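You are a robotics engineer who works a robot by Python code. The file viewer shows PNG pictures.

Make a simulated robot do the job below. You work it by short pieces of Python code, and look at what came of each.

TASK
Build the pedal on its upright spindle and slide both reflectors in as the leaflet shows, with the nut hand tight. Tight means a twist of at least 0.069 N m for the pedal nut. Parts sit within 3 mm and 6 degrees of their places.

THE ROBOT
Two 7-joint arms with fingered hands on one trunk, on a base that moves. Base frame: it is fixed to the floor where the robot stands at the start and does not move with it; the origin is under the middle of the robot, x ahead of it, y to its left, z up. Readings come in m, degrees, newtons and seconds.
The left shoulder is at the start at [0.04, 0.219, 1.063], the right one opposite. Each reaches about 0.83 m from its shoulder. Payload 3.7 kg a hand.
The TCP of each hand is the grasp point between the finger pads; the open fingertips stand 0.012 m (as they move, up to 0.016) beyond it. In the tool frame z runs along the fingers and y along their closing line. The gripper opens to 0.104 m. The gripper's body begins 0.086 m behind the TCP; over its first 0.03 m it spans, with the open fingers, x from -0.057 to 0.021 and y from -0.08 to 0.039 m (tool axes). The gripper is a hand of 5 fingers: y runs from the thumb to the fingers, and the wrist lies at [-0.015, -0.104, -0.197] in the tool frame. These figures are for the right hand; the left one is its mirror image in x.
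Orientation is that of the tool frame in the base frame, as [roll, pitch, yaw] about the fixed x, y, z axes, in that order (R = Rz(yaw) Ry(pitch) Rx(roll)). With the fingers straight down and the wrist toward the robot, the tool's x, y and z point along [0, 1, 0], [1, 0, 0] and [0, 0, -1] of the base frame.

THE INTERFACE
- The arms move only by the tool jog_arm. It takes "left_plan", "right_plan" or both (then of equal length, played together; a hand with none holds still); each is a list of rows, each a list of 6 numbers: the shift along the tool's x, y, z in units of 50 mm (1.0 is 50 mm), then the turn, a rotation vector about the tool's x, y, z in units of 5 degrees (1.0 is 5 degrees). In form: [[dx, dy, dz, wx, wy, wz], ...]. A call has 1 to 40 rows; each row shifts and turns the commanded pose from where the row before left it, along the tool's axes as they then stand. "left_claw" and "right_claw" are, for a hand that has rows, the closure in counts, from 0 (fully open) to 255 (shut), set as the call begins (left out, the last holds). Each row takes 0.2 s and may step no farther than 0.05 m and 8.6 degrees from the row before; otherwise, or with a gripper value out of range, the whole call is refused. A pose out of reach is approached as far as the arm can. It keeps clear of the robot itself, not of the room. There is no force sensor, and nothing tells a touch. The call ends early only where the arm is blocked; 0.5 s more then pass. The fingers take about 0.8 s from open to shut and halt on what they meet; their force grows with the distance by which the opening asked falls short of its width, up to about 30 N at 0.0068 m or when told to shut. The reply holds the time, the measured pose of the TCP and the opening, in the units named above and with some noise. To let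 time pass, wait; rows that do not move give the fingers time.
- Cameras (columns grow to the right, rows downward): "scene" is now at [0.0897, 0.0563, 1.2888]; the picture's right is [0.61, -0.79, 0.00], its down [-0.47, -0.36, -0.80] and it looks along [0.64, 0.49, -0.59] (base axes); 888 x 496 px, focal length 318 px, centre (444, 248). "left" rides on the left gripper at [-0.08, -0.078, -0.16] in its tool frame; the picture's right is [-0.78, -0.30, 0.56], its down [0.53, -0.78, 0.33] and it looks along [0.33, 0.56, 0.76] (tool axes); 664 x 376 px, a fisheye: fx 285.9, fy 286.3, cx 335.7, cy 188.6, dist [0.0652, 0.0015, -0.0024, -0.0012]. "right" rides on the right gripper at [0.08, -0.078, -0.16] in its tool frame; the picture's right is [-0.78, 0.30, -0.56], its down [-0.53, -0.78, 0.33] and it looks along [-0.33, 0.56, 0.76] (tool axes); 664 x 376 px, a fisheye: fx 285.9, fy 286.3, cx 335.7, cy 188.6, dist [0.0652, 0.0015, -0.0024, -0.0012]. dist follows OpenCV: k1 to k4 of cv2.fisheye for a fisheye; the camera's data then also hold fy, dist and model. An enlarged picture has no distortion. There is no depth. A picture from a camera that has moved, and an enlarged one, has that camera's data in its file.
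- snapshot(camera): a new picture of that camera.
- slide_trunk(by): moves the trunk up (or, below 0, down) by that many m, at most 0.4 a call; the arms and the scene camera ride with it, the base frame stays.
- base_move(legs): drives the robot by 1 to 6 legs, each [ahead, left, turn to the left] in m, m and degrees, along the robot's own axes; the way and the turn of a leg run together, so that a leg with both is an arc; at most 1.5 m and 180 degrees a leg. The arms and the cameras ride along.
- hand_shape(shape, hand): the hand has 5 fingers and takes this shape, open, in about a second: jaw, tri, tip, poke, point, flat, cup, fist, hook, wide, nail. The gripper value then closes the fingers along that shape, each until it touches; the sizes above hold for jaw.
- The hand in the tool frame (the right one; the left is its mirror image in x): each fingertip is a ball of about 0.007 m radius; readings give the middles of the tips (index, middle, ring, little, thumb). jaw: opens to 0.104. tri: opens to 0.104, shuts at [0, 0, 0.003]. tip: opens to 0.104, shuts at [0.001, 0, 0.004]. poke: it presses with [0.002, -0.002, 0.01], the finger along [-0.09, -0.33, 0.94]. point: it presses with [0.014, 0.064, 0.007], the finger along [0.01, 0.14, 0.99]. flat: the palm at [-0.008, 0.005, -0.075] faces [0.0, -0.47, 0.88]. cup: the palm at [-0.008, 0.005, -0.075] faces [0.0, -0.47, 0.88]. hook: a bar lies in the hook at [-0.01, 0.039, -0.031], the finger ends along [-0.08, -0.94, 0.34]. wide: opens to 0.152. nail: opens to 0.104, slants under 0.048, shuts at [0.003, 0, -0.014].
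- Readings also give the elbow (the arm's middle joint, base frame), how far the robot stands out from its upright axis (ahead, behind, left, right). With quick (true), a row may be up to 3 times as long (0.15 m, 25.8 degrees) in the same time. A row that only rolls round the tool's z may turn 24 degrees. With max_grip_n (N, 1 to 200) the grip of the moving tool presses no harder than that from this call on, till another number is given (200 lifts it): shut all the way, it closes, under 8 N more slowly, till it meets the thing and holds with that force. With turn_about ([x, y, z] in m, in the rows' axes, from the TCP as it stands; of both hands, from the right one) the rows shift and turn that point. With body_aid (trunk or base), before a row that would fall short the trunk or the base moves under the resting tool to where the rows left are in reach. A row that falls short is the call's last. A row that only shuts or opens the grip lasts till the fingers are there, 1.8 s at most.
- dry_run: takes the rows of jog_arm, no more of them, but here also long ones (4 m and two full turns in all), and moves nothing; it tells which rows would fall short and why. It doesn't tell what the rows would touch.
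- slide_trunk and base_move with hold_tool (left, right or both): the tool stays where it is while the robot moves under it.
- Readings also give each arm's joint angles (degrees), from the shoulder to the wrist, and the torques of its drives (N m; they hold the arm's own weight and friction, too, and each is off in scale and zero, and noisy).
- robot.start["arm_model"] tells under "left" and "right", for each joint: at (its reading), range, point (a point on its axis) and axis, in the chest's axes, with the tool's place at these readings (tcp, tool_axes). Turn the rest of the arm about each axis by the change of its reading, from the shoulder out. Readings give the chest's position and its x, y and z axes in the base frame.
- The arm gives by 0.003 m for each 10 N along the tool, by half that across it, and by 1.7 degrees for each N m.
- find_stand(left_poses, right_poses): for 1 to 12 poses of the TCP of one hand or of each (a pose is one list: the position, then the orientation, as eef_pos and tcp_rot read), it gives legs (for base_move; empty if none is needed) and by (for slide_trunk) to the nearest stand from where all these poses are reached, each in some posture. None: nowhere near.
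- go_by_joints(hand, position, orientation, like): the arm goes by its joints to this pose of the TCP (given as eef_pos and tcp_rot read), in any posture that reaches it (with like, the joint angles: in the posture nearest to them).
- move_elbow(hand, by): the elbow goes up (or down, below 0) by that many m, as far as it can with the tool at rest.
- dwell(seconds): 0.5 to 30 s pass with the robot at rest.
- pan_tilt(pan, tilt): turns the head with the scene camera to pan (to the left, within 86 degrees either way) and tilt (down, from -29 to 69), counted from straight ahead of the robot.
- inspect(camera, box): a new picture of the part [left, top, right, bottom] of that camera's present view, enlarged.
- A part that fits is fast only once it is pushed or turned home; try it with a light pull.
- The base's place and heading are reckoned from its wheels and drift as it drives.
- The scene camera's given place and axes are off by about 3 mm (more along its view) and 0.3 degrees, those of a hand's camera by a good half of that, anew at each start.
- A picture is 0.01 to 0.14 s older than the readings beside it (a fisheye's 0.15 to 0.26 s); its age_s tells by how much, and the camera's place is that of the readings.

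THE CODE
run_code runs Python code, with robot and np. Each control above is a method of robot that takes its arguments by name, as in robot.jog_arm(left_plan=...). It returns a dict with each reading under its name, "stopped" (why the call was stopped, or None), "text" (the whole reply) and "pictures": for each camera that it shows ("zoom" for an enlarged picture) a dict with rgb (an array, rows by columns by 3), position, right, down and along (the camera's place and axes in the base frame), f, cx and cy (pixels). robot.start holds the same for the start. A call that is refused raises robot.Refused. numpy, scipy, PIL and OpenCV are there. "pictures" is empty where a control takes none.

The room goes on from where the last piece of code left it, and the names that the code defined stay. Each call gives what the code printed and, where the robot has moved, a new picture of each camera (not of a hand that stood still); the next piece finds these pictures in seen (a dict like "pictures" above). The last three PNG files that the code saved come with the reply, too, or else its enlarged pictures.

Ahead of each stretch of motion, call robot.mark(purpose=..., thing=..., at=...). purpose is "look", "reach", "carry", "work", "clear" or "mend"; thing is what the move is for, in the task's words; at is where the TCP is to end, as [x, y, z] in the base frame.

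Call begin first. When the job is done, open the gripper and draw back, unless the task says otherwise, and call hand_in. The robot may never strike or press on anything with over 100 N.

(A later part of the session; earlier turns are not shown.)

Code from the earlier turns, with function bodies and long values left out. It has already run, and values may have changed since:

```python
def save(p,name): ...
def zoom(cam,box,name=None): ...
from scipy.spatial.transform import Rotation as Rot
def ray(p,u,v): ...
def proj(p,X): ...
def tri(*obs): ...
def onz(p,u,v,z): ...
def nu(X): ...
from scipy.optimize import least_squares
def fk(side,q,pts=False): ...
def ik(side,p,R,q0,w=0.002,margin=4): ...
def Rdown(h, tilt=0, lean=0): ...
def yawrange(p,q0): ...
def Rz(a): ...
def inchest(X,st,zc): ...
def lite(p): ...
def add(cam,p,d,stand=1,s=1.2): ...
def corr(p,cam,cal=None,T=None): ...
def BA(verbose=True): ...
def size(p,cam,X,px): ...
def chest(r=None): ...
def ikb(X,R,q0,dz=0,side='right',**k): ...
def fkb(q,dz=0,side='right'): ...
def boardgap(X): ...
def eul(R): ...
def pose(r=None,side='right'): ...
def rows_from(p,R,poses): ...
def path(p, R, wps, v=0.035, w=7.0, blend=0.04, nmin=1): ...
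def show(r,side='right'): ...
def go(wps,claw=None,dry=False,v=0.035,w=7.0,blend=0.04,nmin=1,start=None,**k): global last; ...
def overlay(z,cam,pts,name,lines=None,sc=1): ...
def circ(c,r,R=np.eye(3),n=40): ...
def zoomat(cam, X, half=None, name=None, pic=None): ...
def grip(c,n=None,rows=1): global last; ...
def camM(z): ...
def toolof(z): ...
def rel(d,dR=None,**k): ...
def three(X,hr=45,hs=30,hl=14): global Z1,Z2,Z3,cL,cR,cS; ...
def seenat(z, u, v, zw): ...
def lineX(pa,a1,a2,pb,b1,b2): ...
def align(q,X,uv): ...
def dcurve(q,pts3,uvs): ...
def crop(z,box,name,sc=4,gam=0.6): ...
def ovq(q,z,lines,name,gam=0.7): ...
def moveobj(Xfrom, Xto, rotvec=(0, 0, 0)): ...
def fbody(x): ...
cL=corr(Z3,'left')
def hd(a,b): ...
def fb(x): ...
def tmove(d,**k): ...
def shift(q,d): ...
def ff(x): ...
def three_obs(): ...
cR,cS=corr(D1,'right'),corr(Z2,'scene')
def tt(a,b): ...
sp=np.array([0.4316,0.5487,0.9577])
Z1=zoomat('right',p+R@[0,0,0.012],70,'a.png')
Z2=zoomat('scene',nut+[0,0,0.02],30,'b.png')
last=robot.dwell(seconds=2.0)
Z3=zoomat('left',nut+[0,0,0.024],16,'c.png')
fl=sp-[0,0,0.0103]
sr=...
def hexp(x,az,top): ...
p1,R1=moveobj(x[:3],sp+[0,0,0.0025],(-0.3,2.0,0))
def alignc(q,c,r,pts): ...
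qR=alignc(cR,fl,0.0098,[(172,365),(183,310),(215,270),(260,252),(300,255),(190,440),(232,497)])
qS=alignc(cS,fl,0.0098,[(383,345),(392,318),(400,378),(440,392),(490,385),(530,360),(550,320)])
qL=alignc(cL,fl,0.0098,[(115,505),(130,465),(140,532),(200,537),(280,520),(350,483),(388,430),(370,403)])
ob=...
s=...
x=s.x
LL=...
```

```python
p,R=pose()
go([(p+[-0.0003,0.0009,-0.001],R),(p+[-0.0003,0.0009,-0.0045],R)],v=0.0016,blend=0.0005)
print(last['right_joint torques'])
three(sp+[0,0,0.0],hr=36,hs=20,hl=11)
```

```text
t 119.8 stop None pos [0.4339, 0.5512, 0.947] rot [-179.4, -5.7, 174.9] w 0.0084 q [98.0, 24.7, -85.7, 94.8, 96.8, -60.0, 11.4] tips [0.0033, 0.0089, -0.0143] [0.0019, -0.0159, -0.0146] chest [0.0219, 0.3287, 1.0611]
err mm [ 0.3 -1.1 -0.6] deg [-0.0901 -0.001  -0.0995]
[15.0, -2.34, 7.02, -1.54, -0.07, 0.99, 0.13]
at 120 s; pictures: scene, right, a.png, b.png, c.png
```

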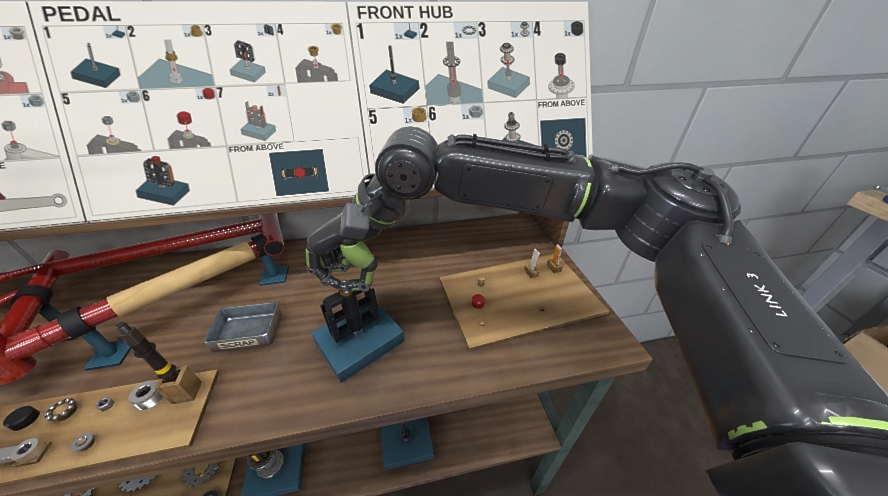

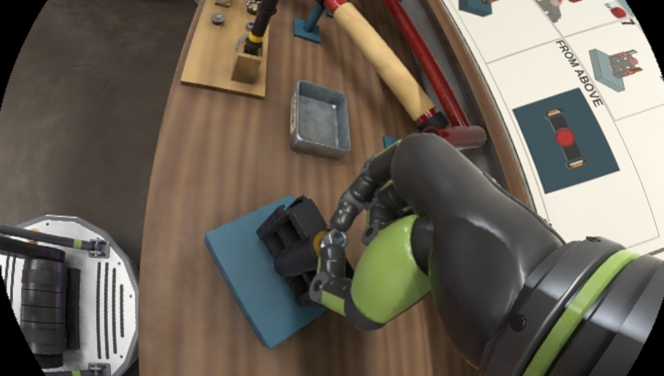

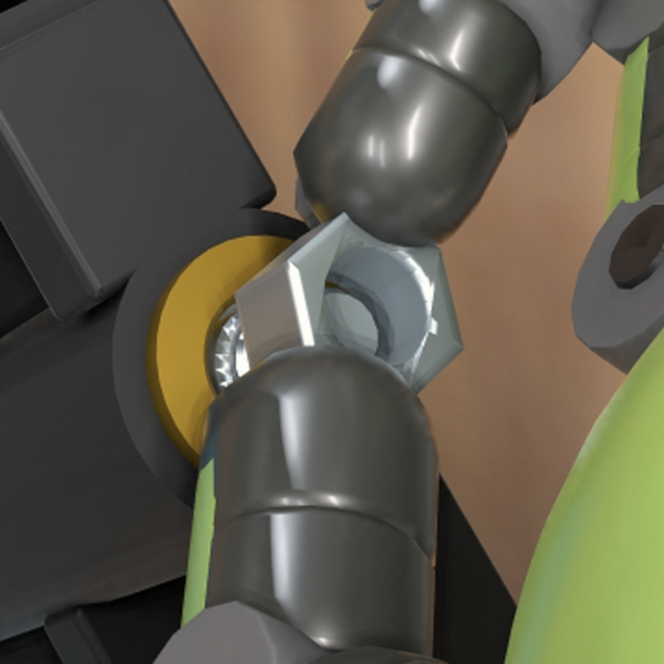

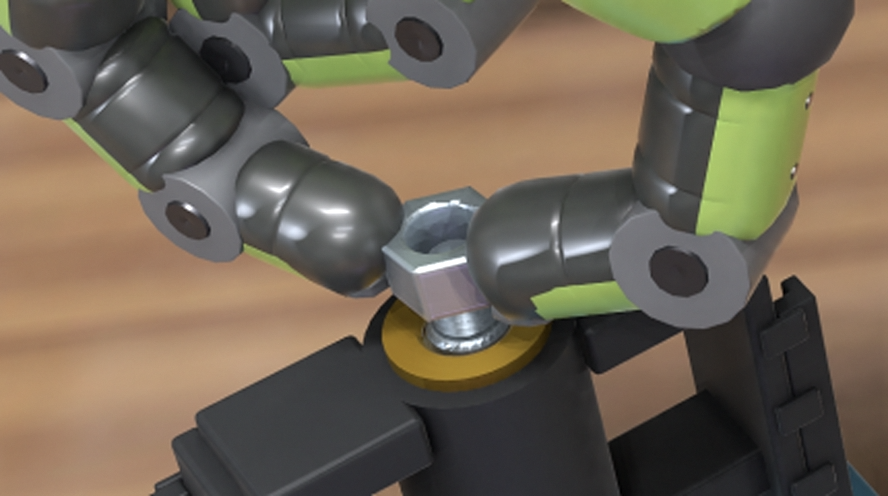

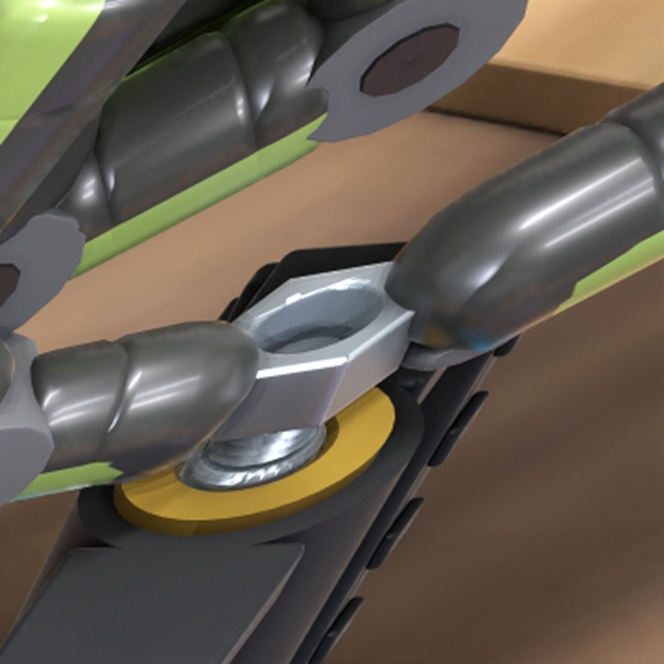

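```python
X,t=seenat(Z1,379,313,sp[2]+0.0048);print(X,t)
def turnrows(c_tool,deg,dz,step=8.0,ease=True):
    # turn about the vertical through the tool point c_tool; deg>0 is clockwise seen from above; dz down (m)
    p,R=pose();c=p+R@np.array(c_tool);n=int(np.ceil(abs(deg)/step))+(1 if ease else 0);wt=np.ones(n)
    if ease and n>=3: wt[0]=wt[-1]=0.5
    out=[]
    for f in np.cumsum(wt)/wt.sum():
        Q=Rz(-deg*f);out.append((c+Q@(p-c)-[0,0,dz*f],Q@R))
    return rows_from(p,R,out)
cN=np.array([0.003,-0.003,-0.011])
rows=turnrows(cN,120,0.0018)
print(robot.dry_run(right_plan=rows)['text'])
```

```text
[0.4332 0.5483 0.9609] [ 0.0018 -0.0031 -0.0138]
every row is in reach
right fingertips at the last pose, as now bent (base frame): [[0.441, 0.543, 0.959], [0.422, 0.535, 1.001], [0.411, 0.522, 1.006], [0.403, 0.514, 1.01], [0.421, 0.555, 0.96]]
at 120 s; pictures: scene
```

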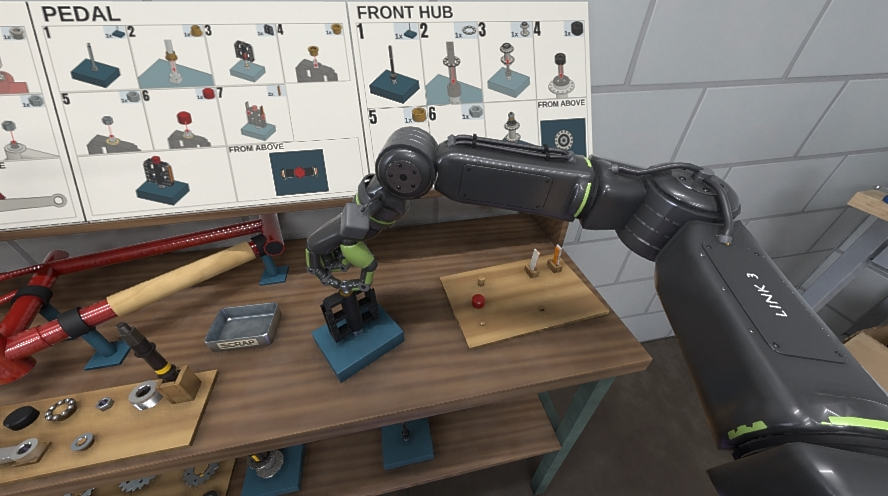

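```python
cN=np.array([0.0021,-0.0031,-0.0138])
p,R=pose()
robot.mark(purpose='work',thing='pedal nut',at=(p-[0,0,0.002]).round(4).tolist())
last=robot.jog_arm(right_plan=turnrows(cN,120,0.0015));show(last);print(last['right_joint torques']);p,R=pose();print(p+R@cN)
three(sp+[0,0,0.0],hr=36,hs=20,hl=11)
```

```text
t 123.2 stop None pos [0.4352, 0.5477, 0.9449] rot [-179.1, -5.7, 55.1] w 0.0087 q [110.9, -2.7, -99.0, 85.0, 85.6, -108.2, 142.3] tips [0.0033, 0.0089, -0.0143] [0.0019, -0.0159, -0.0146] chest [0.0219, 0.3277, 1.0632]
[12.84, -0.52, 5.31, -2.31, 0.01, -0.29, 0.01]
[0.4332 0.5499 0.9589]
at 123 s; pictures: scene, right, a.png, b.png, c.png
```

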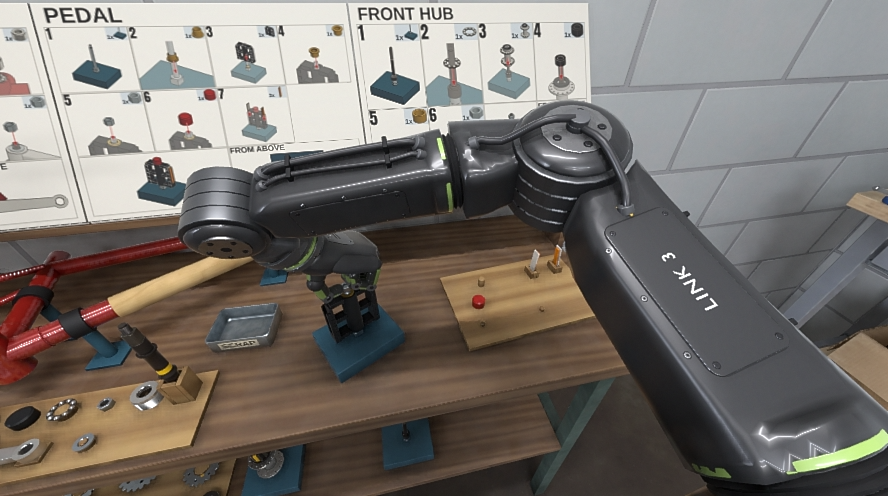

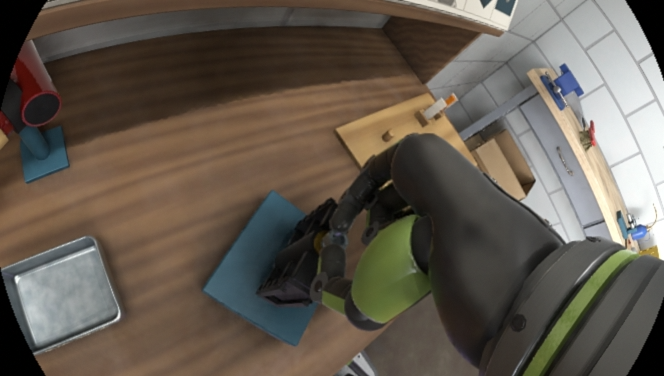

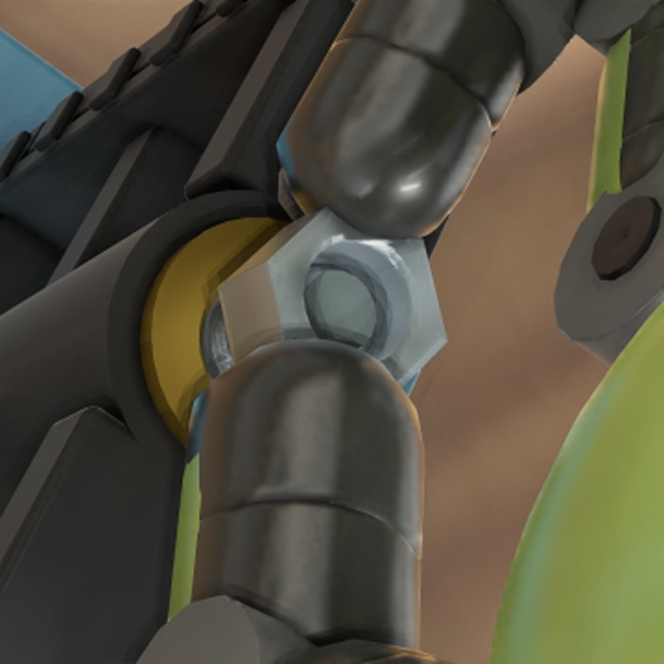

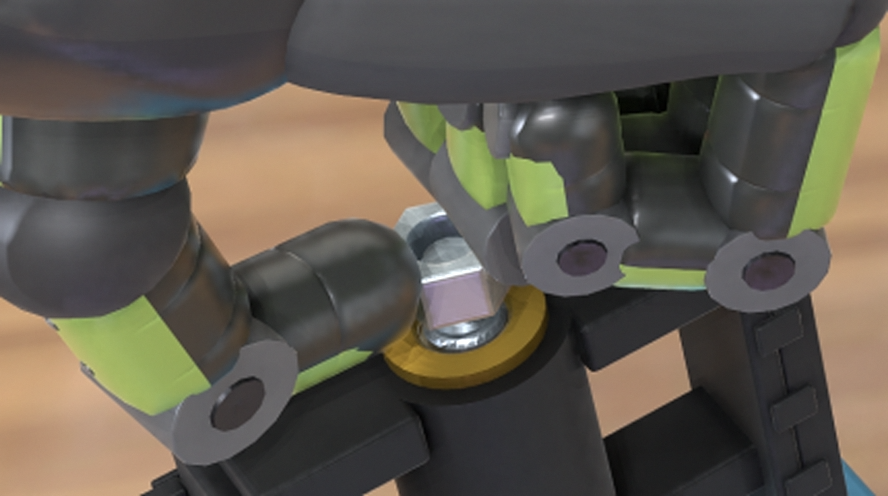

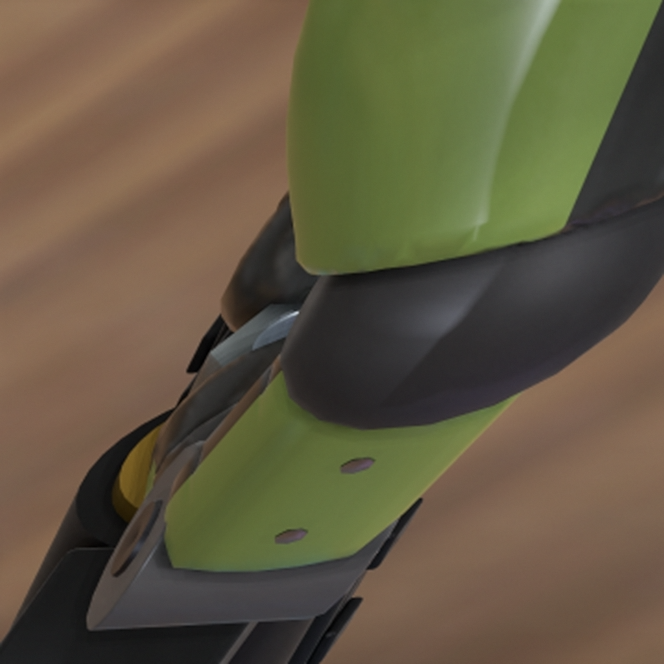

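```python
grip(188,rows=2)
three(sp+[0,0,0.0],hr=36,hs=20,hl=11)
```

```text
t 124.7 stop None pos [0.4341, 0.5472, 0.9435] rot [-179.2, -5.8, 55.2] w 0.0275 q [110.8, -2.6, -99.0, 85.1, 85.5, -108.1, 142.2] tips [0.0022, 0.0206, -0.0131] [0.0019, -0.0219, -0.0149] chest [0.0217, 0.3278, 1.0632]
at 125 s; pictures: scene, right, a.png, b.png, c.png
```

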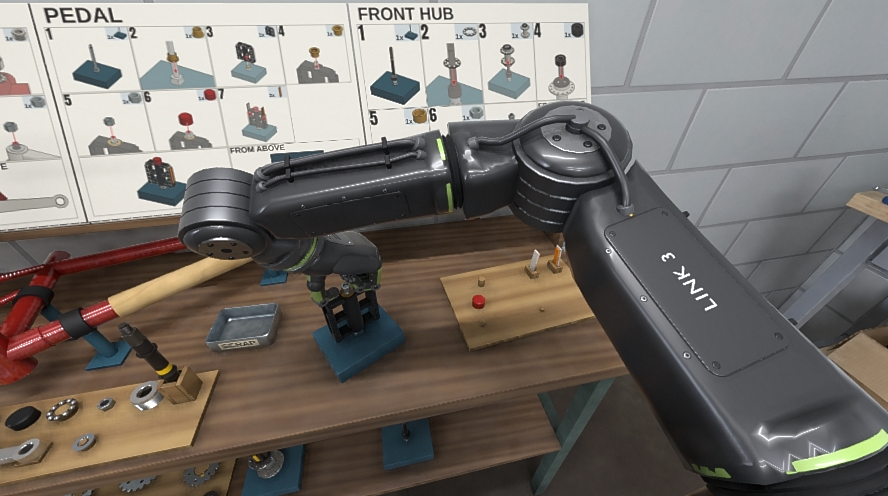

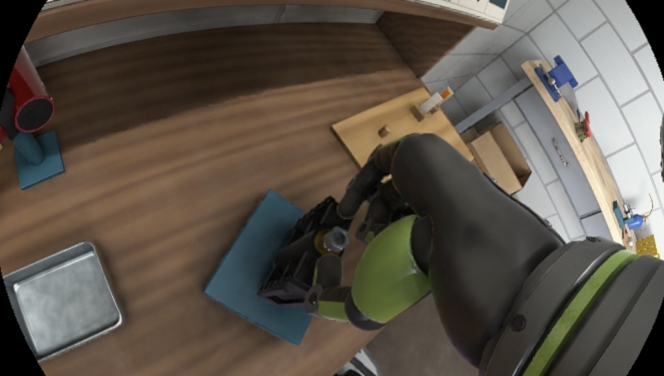

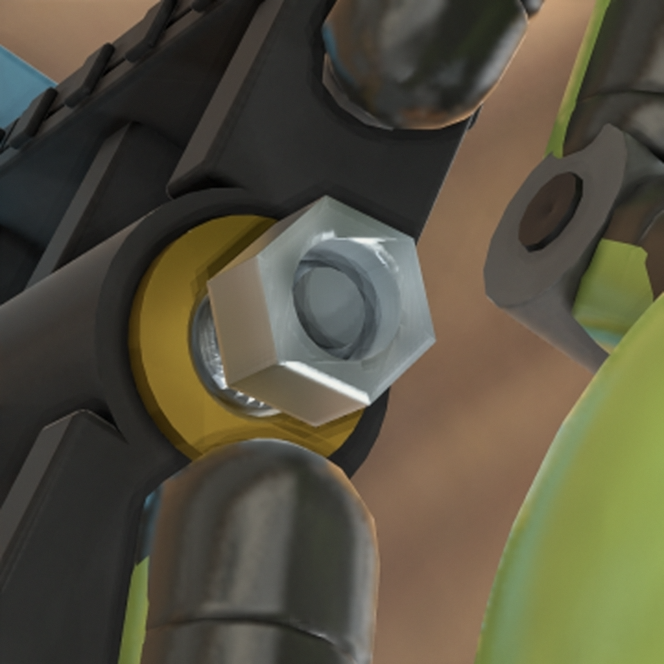

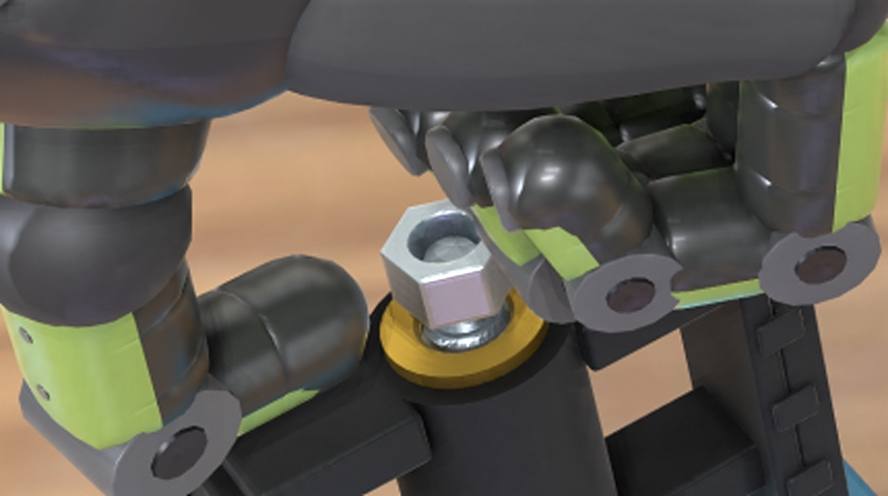

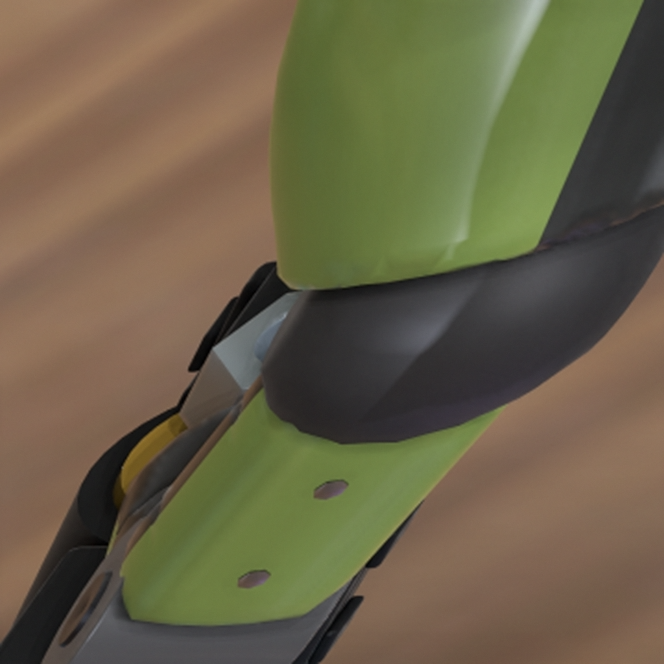

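```python
p,R=pose()
ax=np.array([0.4320,0.5490,0])
top=ax+[0,0,0.974]
robot.mark(purpose='work',thing='pedal nut',at=(ax+[0,0,0.961]).round(4).tolist())
wps=[(p+[0,0,0.016],Rdown(-25,4)),(top,Rdown(50,0)),(top,Rdown(147,0))]
go(wps,w=8.3,v=0.012,blend=0.01)
last=robot.hand_shape(shape='tri',hand='right')
go([(top-[0,0,0.008],Rdown(147,0))],v=0.002,claw=185)
three(sp+[0,0,0.0],hr=45,hs=22,hl=12)
```

```text
t 129.9 stop None pos [0.4327, 0.5496, 0.9763] rot [179.7, 0.0, -123.1] w 0.0275 q [95.6, 10.6, -76.4, 64.3, 123.1, -90.3, -64.4] tips [0.0022, 0.0206, -0.0131] [0.0019, -0.0219, -0.0149] chest [0.0219, 0.3288, 1.0605]
err mm [0.7 0.6 2.3] deg [ 0.3     0.0003 -0.1   ]
t 133.9 stop None pos [0.4307, 0.5487, 0.9652] rot [179.8, 0.0, -123.2] w 0.0286 q [94.5, 11.1, -76.7, 65.7, 122.3, -89.2, -64.2] tips [0.0084, 0.0207, 0.0037] [-0.0004, -0.0217, 0.0033] chest [0.022, 0.3287, 1.0605]
err mm [-1.3 -0.3 -0.8] deg [ 0.2     0.0003 -0.2   ]
at 134 s; pictures: scene, right, a.png, b.png, c.png
```

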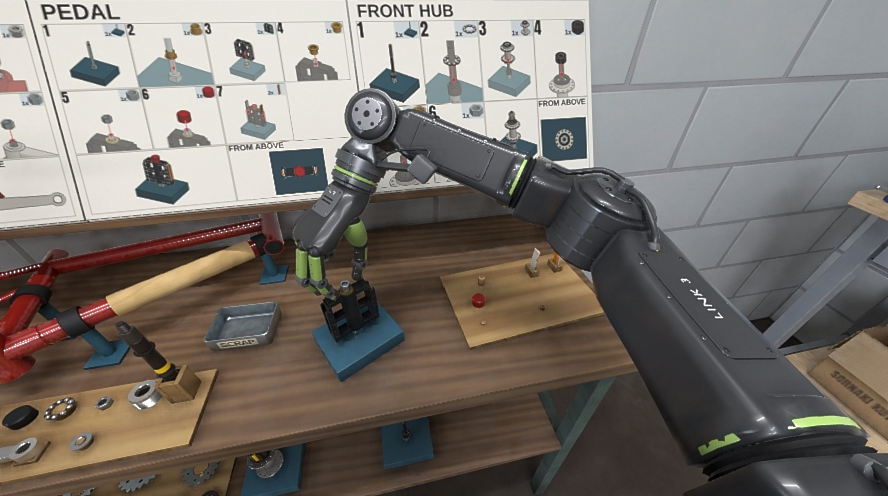

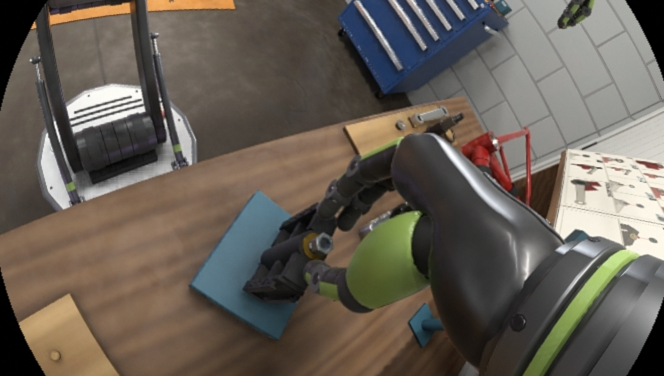

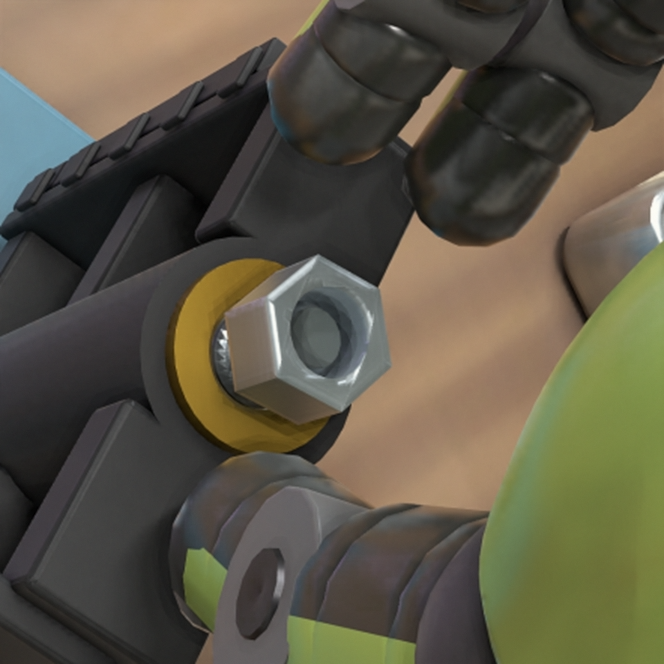

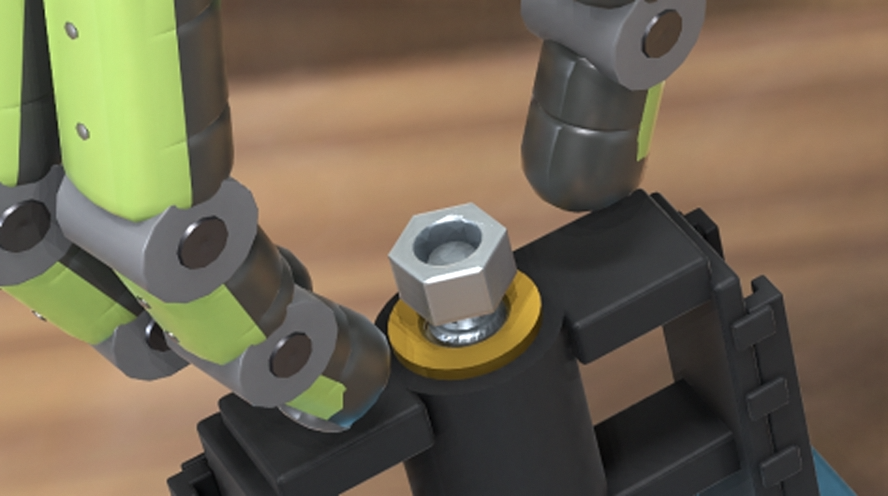

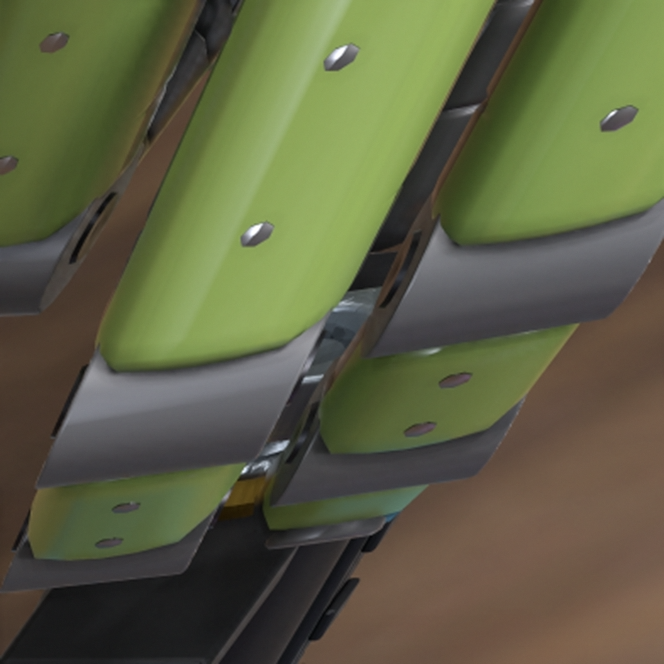

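```python
pt,Rt=toolof(Z1)
def tt(a,b): X,e=tri((cR,*a),(cS,*b));return X,Rt.T@(X-pt),e
print('nut',*tt((333,326),(450,242)))
print('tip',*tt((317,340),(453,257)))
qS=alignc(cS,fl,0.0098,[(388,325),(400,353),(440,368),(490,360),(525,335),(541,300)])
def nutz(q,uv):
    zs=np.linspace(0.95,0.97,201);d=[np.linalg.norm(proj(q,[sp[0],sp[1],z])-uv) for z in zs];i=np.argmin(d);return zs[i]-fl[2],d[i]
print('nut top over flange',nutz(qS,(450,242)),nutz(cS,(450,242)))
ti=np.array(last['right_fingertips'])
print(proj(cS,pt+Rt@ti[0]),proj(cS,pt+Rt@ti[4]),proj(cR,pt+Rt@ti[0]),pt,pose()[0])
```

```text
nut [0.4317 0.5478 0.9598] [-0.0001 -0.0001  0.0054] [0.8107 0.8107]
tip [0.4324 0.5482 0.9563] [-0.0009 -0.0004  0.009 ] [0.9646 0.9646]
nut top over flange (np.float64(0.0129999999999999), np.float64(4.509262064681584)) (np.float64(0.012899999999999912), np.float64(2.4141264226479824))
[349.7839 354.1604] [590.1399 148.6678] [348.2747  96.022 ] [0.4316 0.5477 0.9653] [0.4307 0.5487 0.9652]
at 134 s; pictures: none, as the robot has not moved
```

```python
def rollrows(deg,step):
    n=int(np.ceil(abs(deg)/step))+1;wt=np.ones(n);wt[0]=wt[-1]=0.5
    return [[0,0,0,0,0,float(deg*w/wt.sum()/5)] for w in wt]
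print(robot.dry_run(right_plan=[[0,0,0.085,0,0,0]]+rollrows(210,14)+rollrows(-240,22))['text'])
last=robot.jog_arm(right_plan=[[0,0,0.042,0,0,0],[0,0,0.042,0,0,0]],right_claw=200);show(last)
grip(255,10);print(last['right_fingertips'])
Z1=zoomat('right',sp,40,'a.png')
```

```text
every row is in reach
right fingertips at the last pose, as now bent (base frame): [[0.41, 0.541, 0.957], [0.411, 0.558, 0.957], [0.44, 0.573, 1.016], [0.441, 0.584, 1.022], [0.453, 0.547, 0.958]]
t 134.7 stop None pos [0.4323, 0.5488, 0.9617] rot [179.8, 0.0, -123.2] w 0.0253 q [94.0, 11.3, -76.7, 66.0, 122.1, -88.9, -64.3] tips [0.0075, 0.0181, 0.0037] [-0.0004, -0.0165, 0.0015] chest [0.022, 0.3287, 1.0605]
t 136.2 stop None pos [0.433, 0.5474, 0.9613] rot [180.0, -0.1, -123.3] w 0.0071 q [94.0, 11.3, -76.8, 66.0, 122.0, -88.9, -64.3] tips [0.0092, 0.0076, 0.0032] [0.0001, -0.0123, 0.003] chest [0.0223, 0.3285, 1.0605]
[[0.0092, 0.0076, 0.0032], [-0.0097, 0.0099, 0.0028], [-0.0254, -0.0078, -0.0597], [-0.0363, -0.0081, -0.0658], [0.0001, -0.0123, 0.003]]
at 136 s; pictures: scene, right, a.png
```

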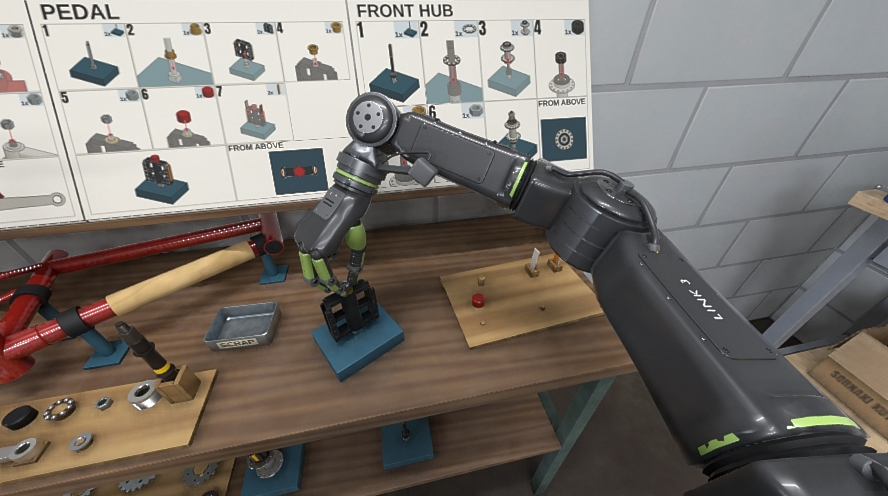

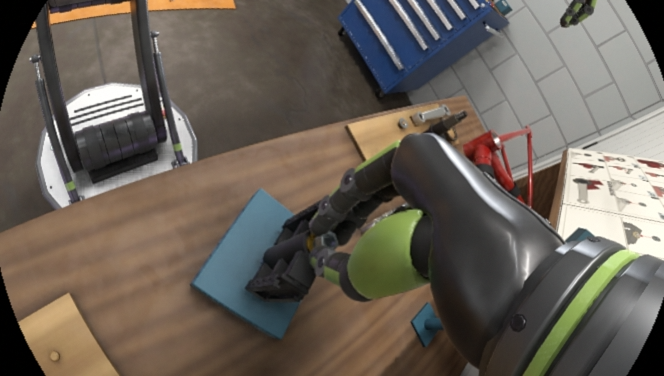

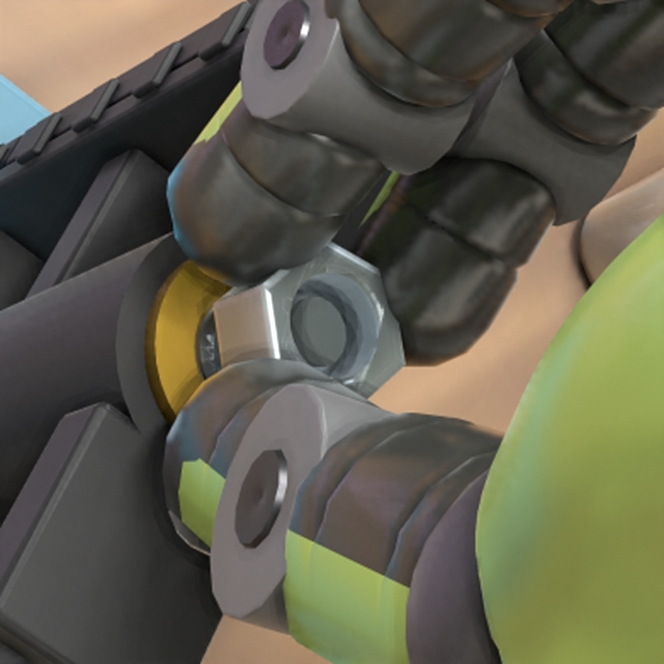

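```python
last=robot.jog_arm(right_plan=rollrows(210,14));show(last);print(last['right_fingertips'],last['right_joint torques'])
Z0=zoomat('right',sp,40,'c.png')
grip(192,rows=1)
Z1=zoomat('right',sp,40,'a.png');Z2=zoomat('scene',sp,20,'b.png');cR,cS=corr(Z1,'right'),corr(Z2,'scene')
```

```text
t 139.9 stop None pos [0.4324, 0.5485, 0.9602] rot [179.7, -0.1, 26.6] w 0.0028 q [115.6, -14.5, -109.4, 59.7, 107.7, -115.4, 151.6] tips [0.0092, 0.0076, 0.0032] [0.0016, -0.0104, 0.0031] chest [0.0215, 0.331, 1.0625]
[[0.0092, 0.0076, 0.0032], [-0.0092, 0.0078, 0.0039], [-0.0252, -0.0042, -0.0649], [-0.0368, -0.0045, -0.0699], [0.0016, -0.0104, 0.0031]] [14.65, 2.17, 3.11, -3.35, -0.01, -1.58, 0.0]
t 141.4 stop None pos [0.4321, 0.548, 0.9622] rot [179.8, -0.1, 27.1] w 0.0263 q [115.7, -14.4, -109.4, 60.1, 107.7, -115.2, 151.3] tips [0.0082, 0.0201, 0.004] [-0.0005, -0.0212, 0.0025] chest [0.0214, 0.3293, 1.0625]
at 141 s; pictures: scene, right, c.png, a.png, b.png
```

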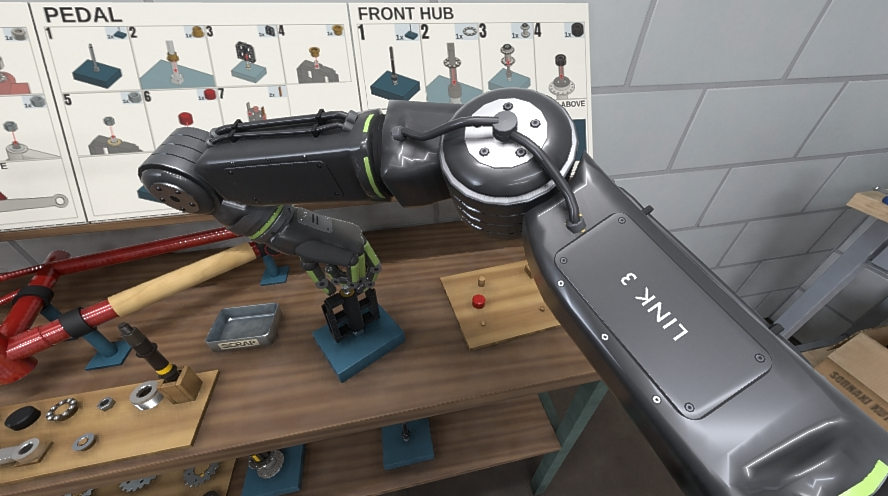

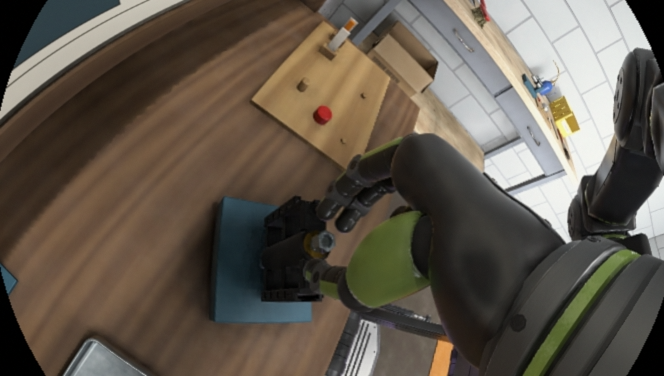

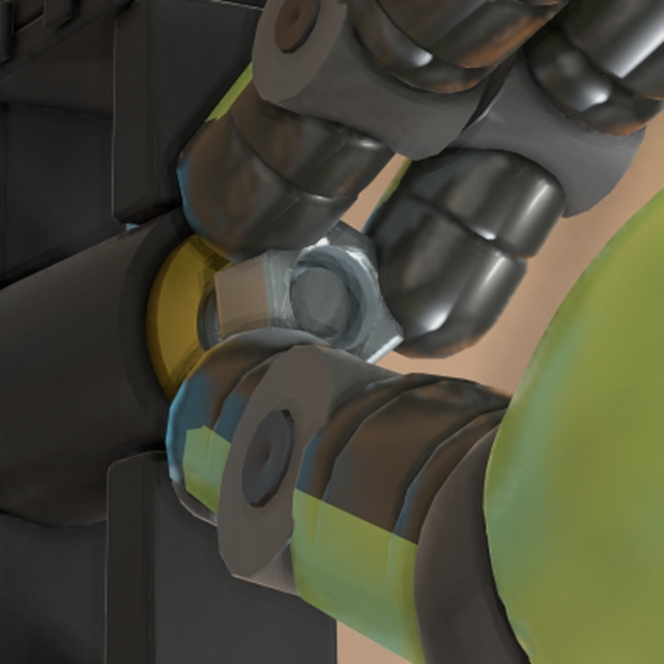

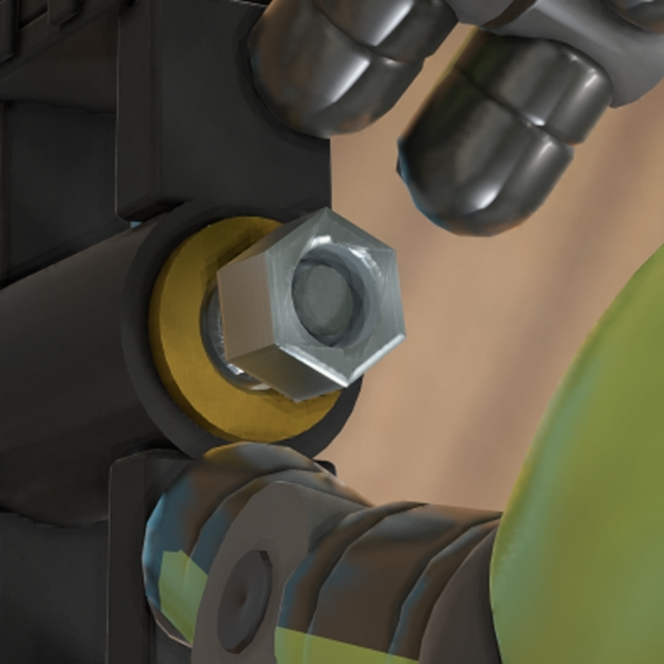

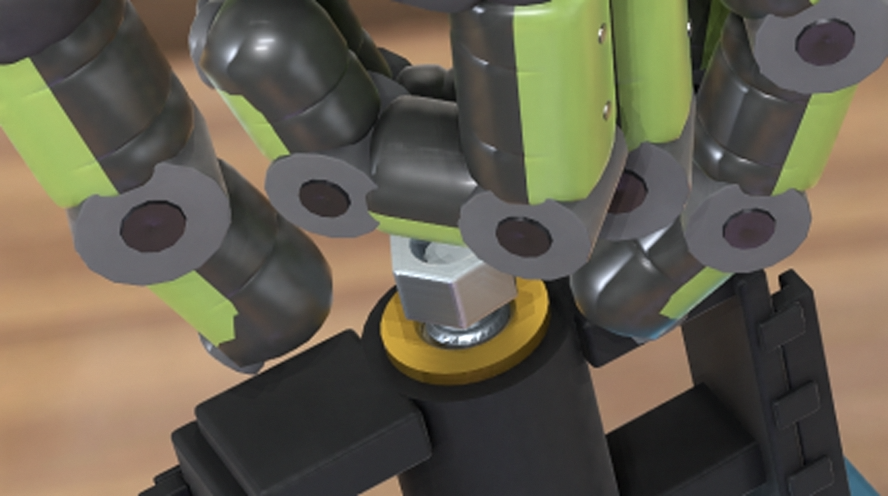

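```python
def back(deg,lift=0.003,sink=0.0,open_=180,first=True):
    global last
    rows=([[0]*6] if first else [])+[[0,0,-lift/0.05,0,0,0]]+rollrows(-deg,22)+[[0,0,(lift+sink)/0.05,0,0,0]]
    last=robot.jog_arm(right_plan=rows,right_claw=open_);show(last)
def stroke(deg,n=10,step=15):
    global last
    last=robot.jog_arm(right_plan=[[0]*6]+rollrows(deg,step),right_claw=255,max_grip_n=n);show(last);print(last['right_joint torques'])
back(182,sink=0.0005,first=False)
three(sp+[0,0,0.0],hr=40,hs=20,hl=11)
```

```text
t 144.2 stop None pos [0.4314, 0.5475, 0.9603] rot [-179.9, -0.1, -150.9] w 0.03 q [94.0, 20.2, -78.5, 83.0, 111.9, -71.7, -33.1] tips [0.008, 0.0217, 0.0043] [0.0003, -0.0228, 0.0036] chest [0.0229, 0.3291, 1.0654]
at 144 s; pictures: scene, right, a.png, b.png, c.png
```

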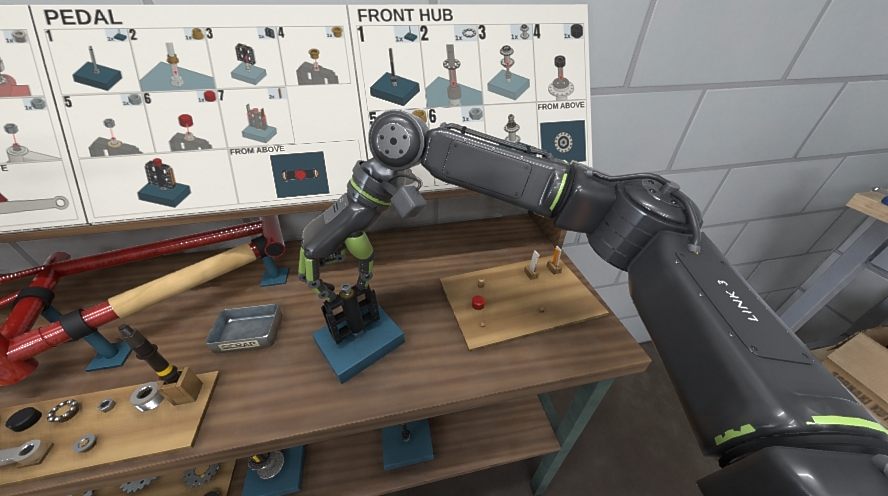

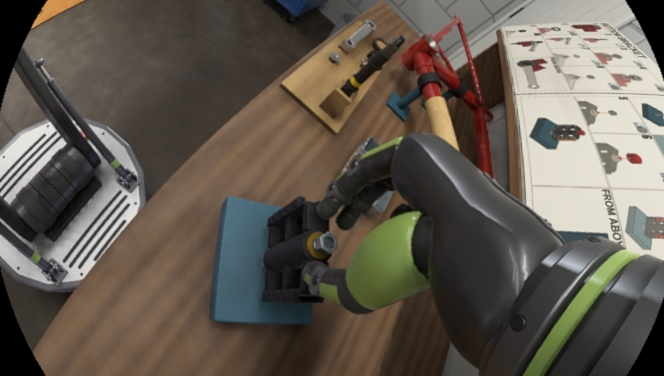

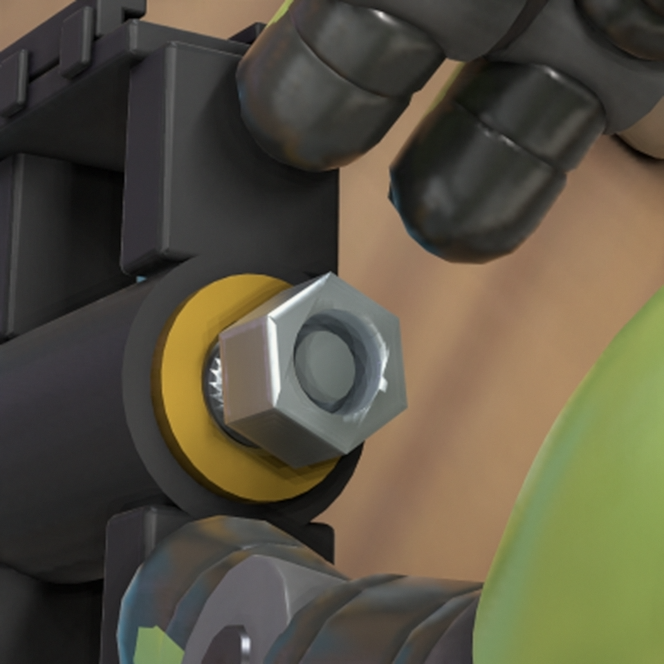

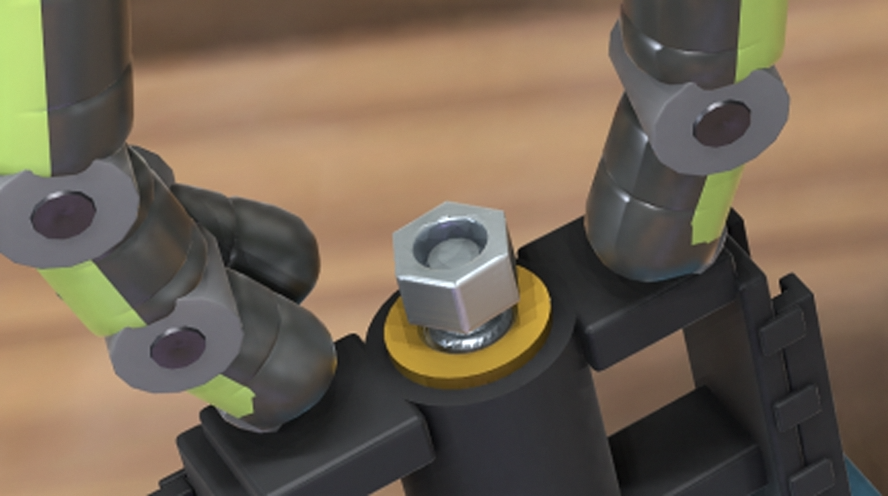

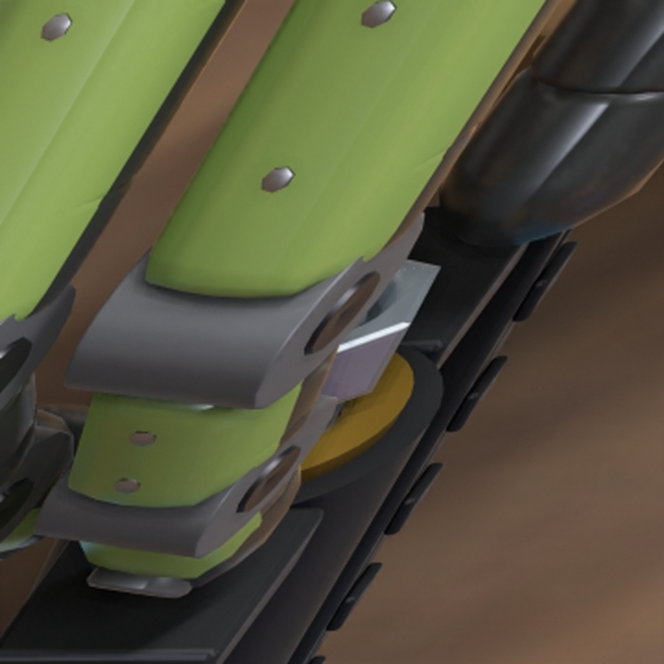

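```python
pt,Rt=toolof(Z1)
qS=alignc(cS,fl,0.0098,[(384,335),(397,363),(440,378),(495,368),(535,338),(551,305)])
print('nut top over flange',nutz(qS,(450,241)),'in tool',seenat(Z1,342,362,0.9595)[1])
stroke(160);back(180,sink=0.0004)
stroke(180);back(180,sink=0.0004)
three(sp+[0,0,0.0],hr=40,hs=20,hl=11)
```

```text
nut top over flange (np.float64(0.0129999999999999), np.float64(3.7246107673534836)) in tool [ 0.0002 -0.0015  0.0001]
t 148.1 stop None pos [0.432, 0.5492, 0.9599] rot [-179.9, 0.1, 48.7] w 0.004 q [112.2, -7.6, -99.7, 74.1, 91.7, -113.8, 139.5] tips [0.0091, 0.0084, 0.0043] [0.0013, -0.0114, 0.0022] chest [0.0227, 0.3301, 1.063]
[14.98, 1.29, 4.57, -2.76, -0.21, -1.61, -0.06]
t 151.9 stop None pos [0.4316, 0.5491, 0.9597] rot [179.9, -0.3, -131.1] w 0.0297 q [93.2, 13.7, -76.3, 70.6, 119.4, -84.2, -55.9] tips [0.0079, 0.0219, 0.0044] [-0.0007, -0.0238, 0.004] chest [0.0224, 0.3295, 1.0611]
t 156.2 stop None pos [0.4315, 0.5491, 0.9594] rot [179.8, 0.0, 48.8] w 0.0034 q [111.7, -7.6, -99.1, 74.2, 90.9, -114.4, 139.7] tips [0.0094, 0.0084, 0.0039] [0.0012, -0.0111, 0.0026] chest [0.023, 0.3304, 1.0627]
[14.51, 0.85, 4.59, -2.54, 0.03, -1.5, -0.13]
t 160.2 stop None pos [0.4323, 0.5475, 0.9615] rot [180.0, 0.0, -131.1] w 0.0303 q [94.5, 14.2, -77.5, 70.9, 120.8, -83.6, -56.1] tips [0.0094, 0.0219, 0.0039] [0.0002, -0.0244, 0.0034] chest [0.0239, 0.3287, 1.0573]
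at 160 s; pictures: scene, right, a.png, b.png, c.png
```

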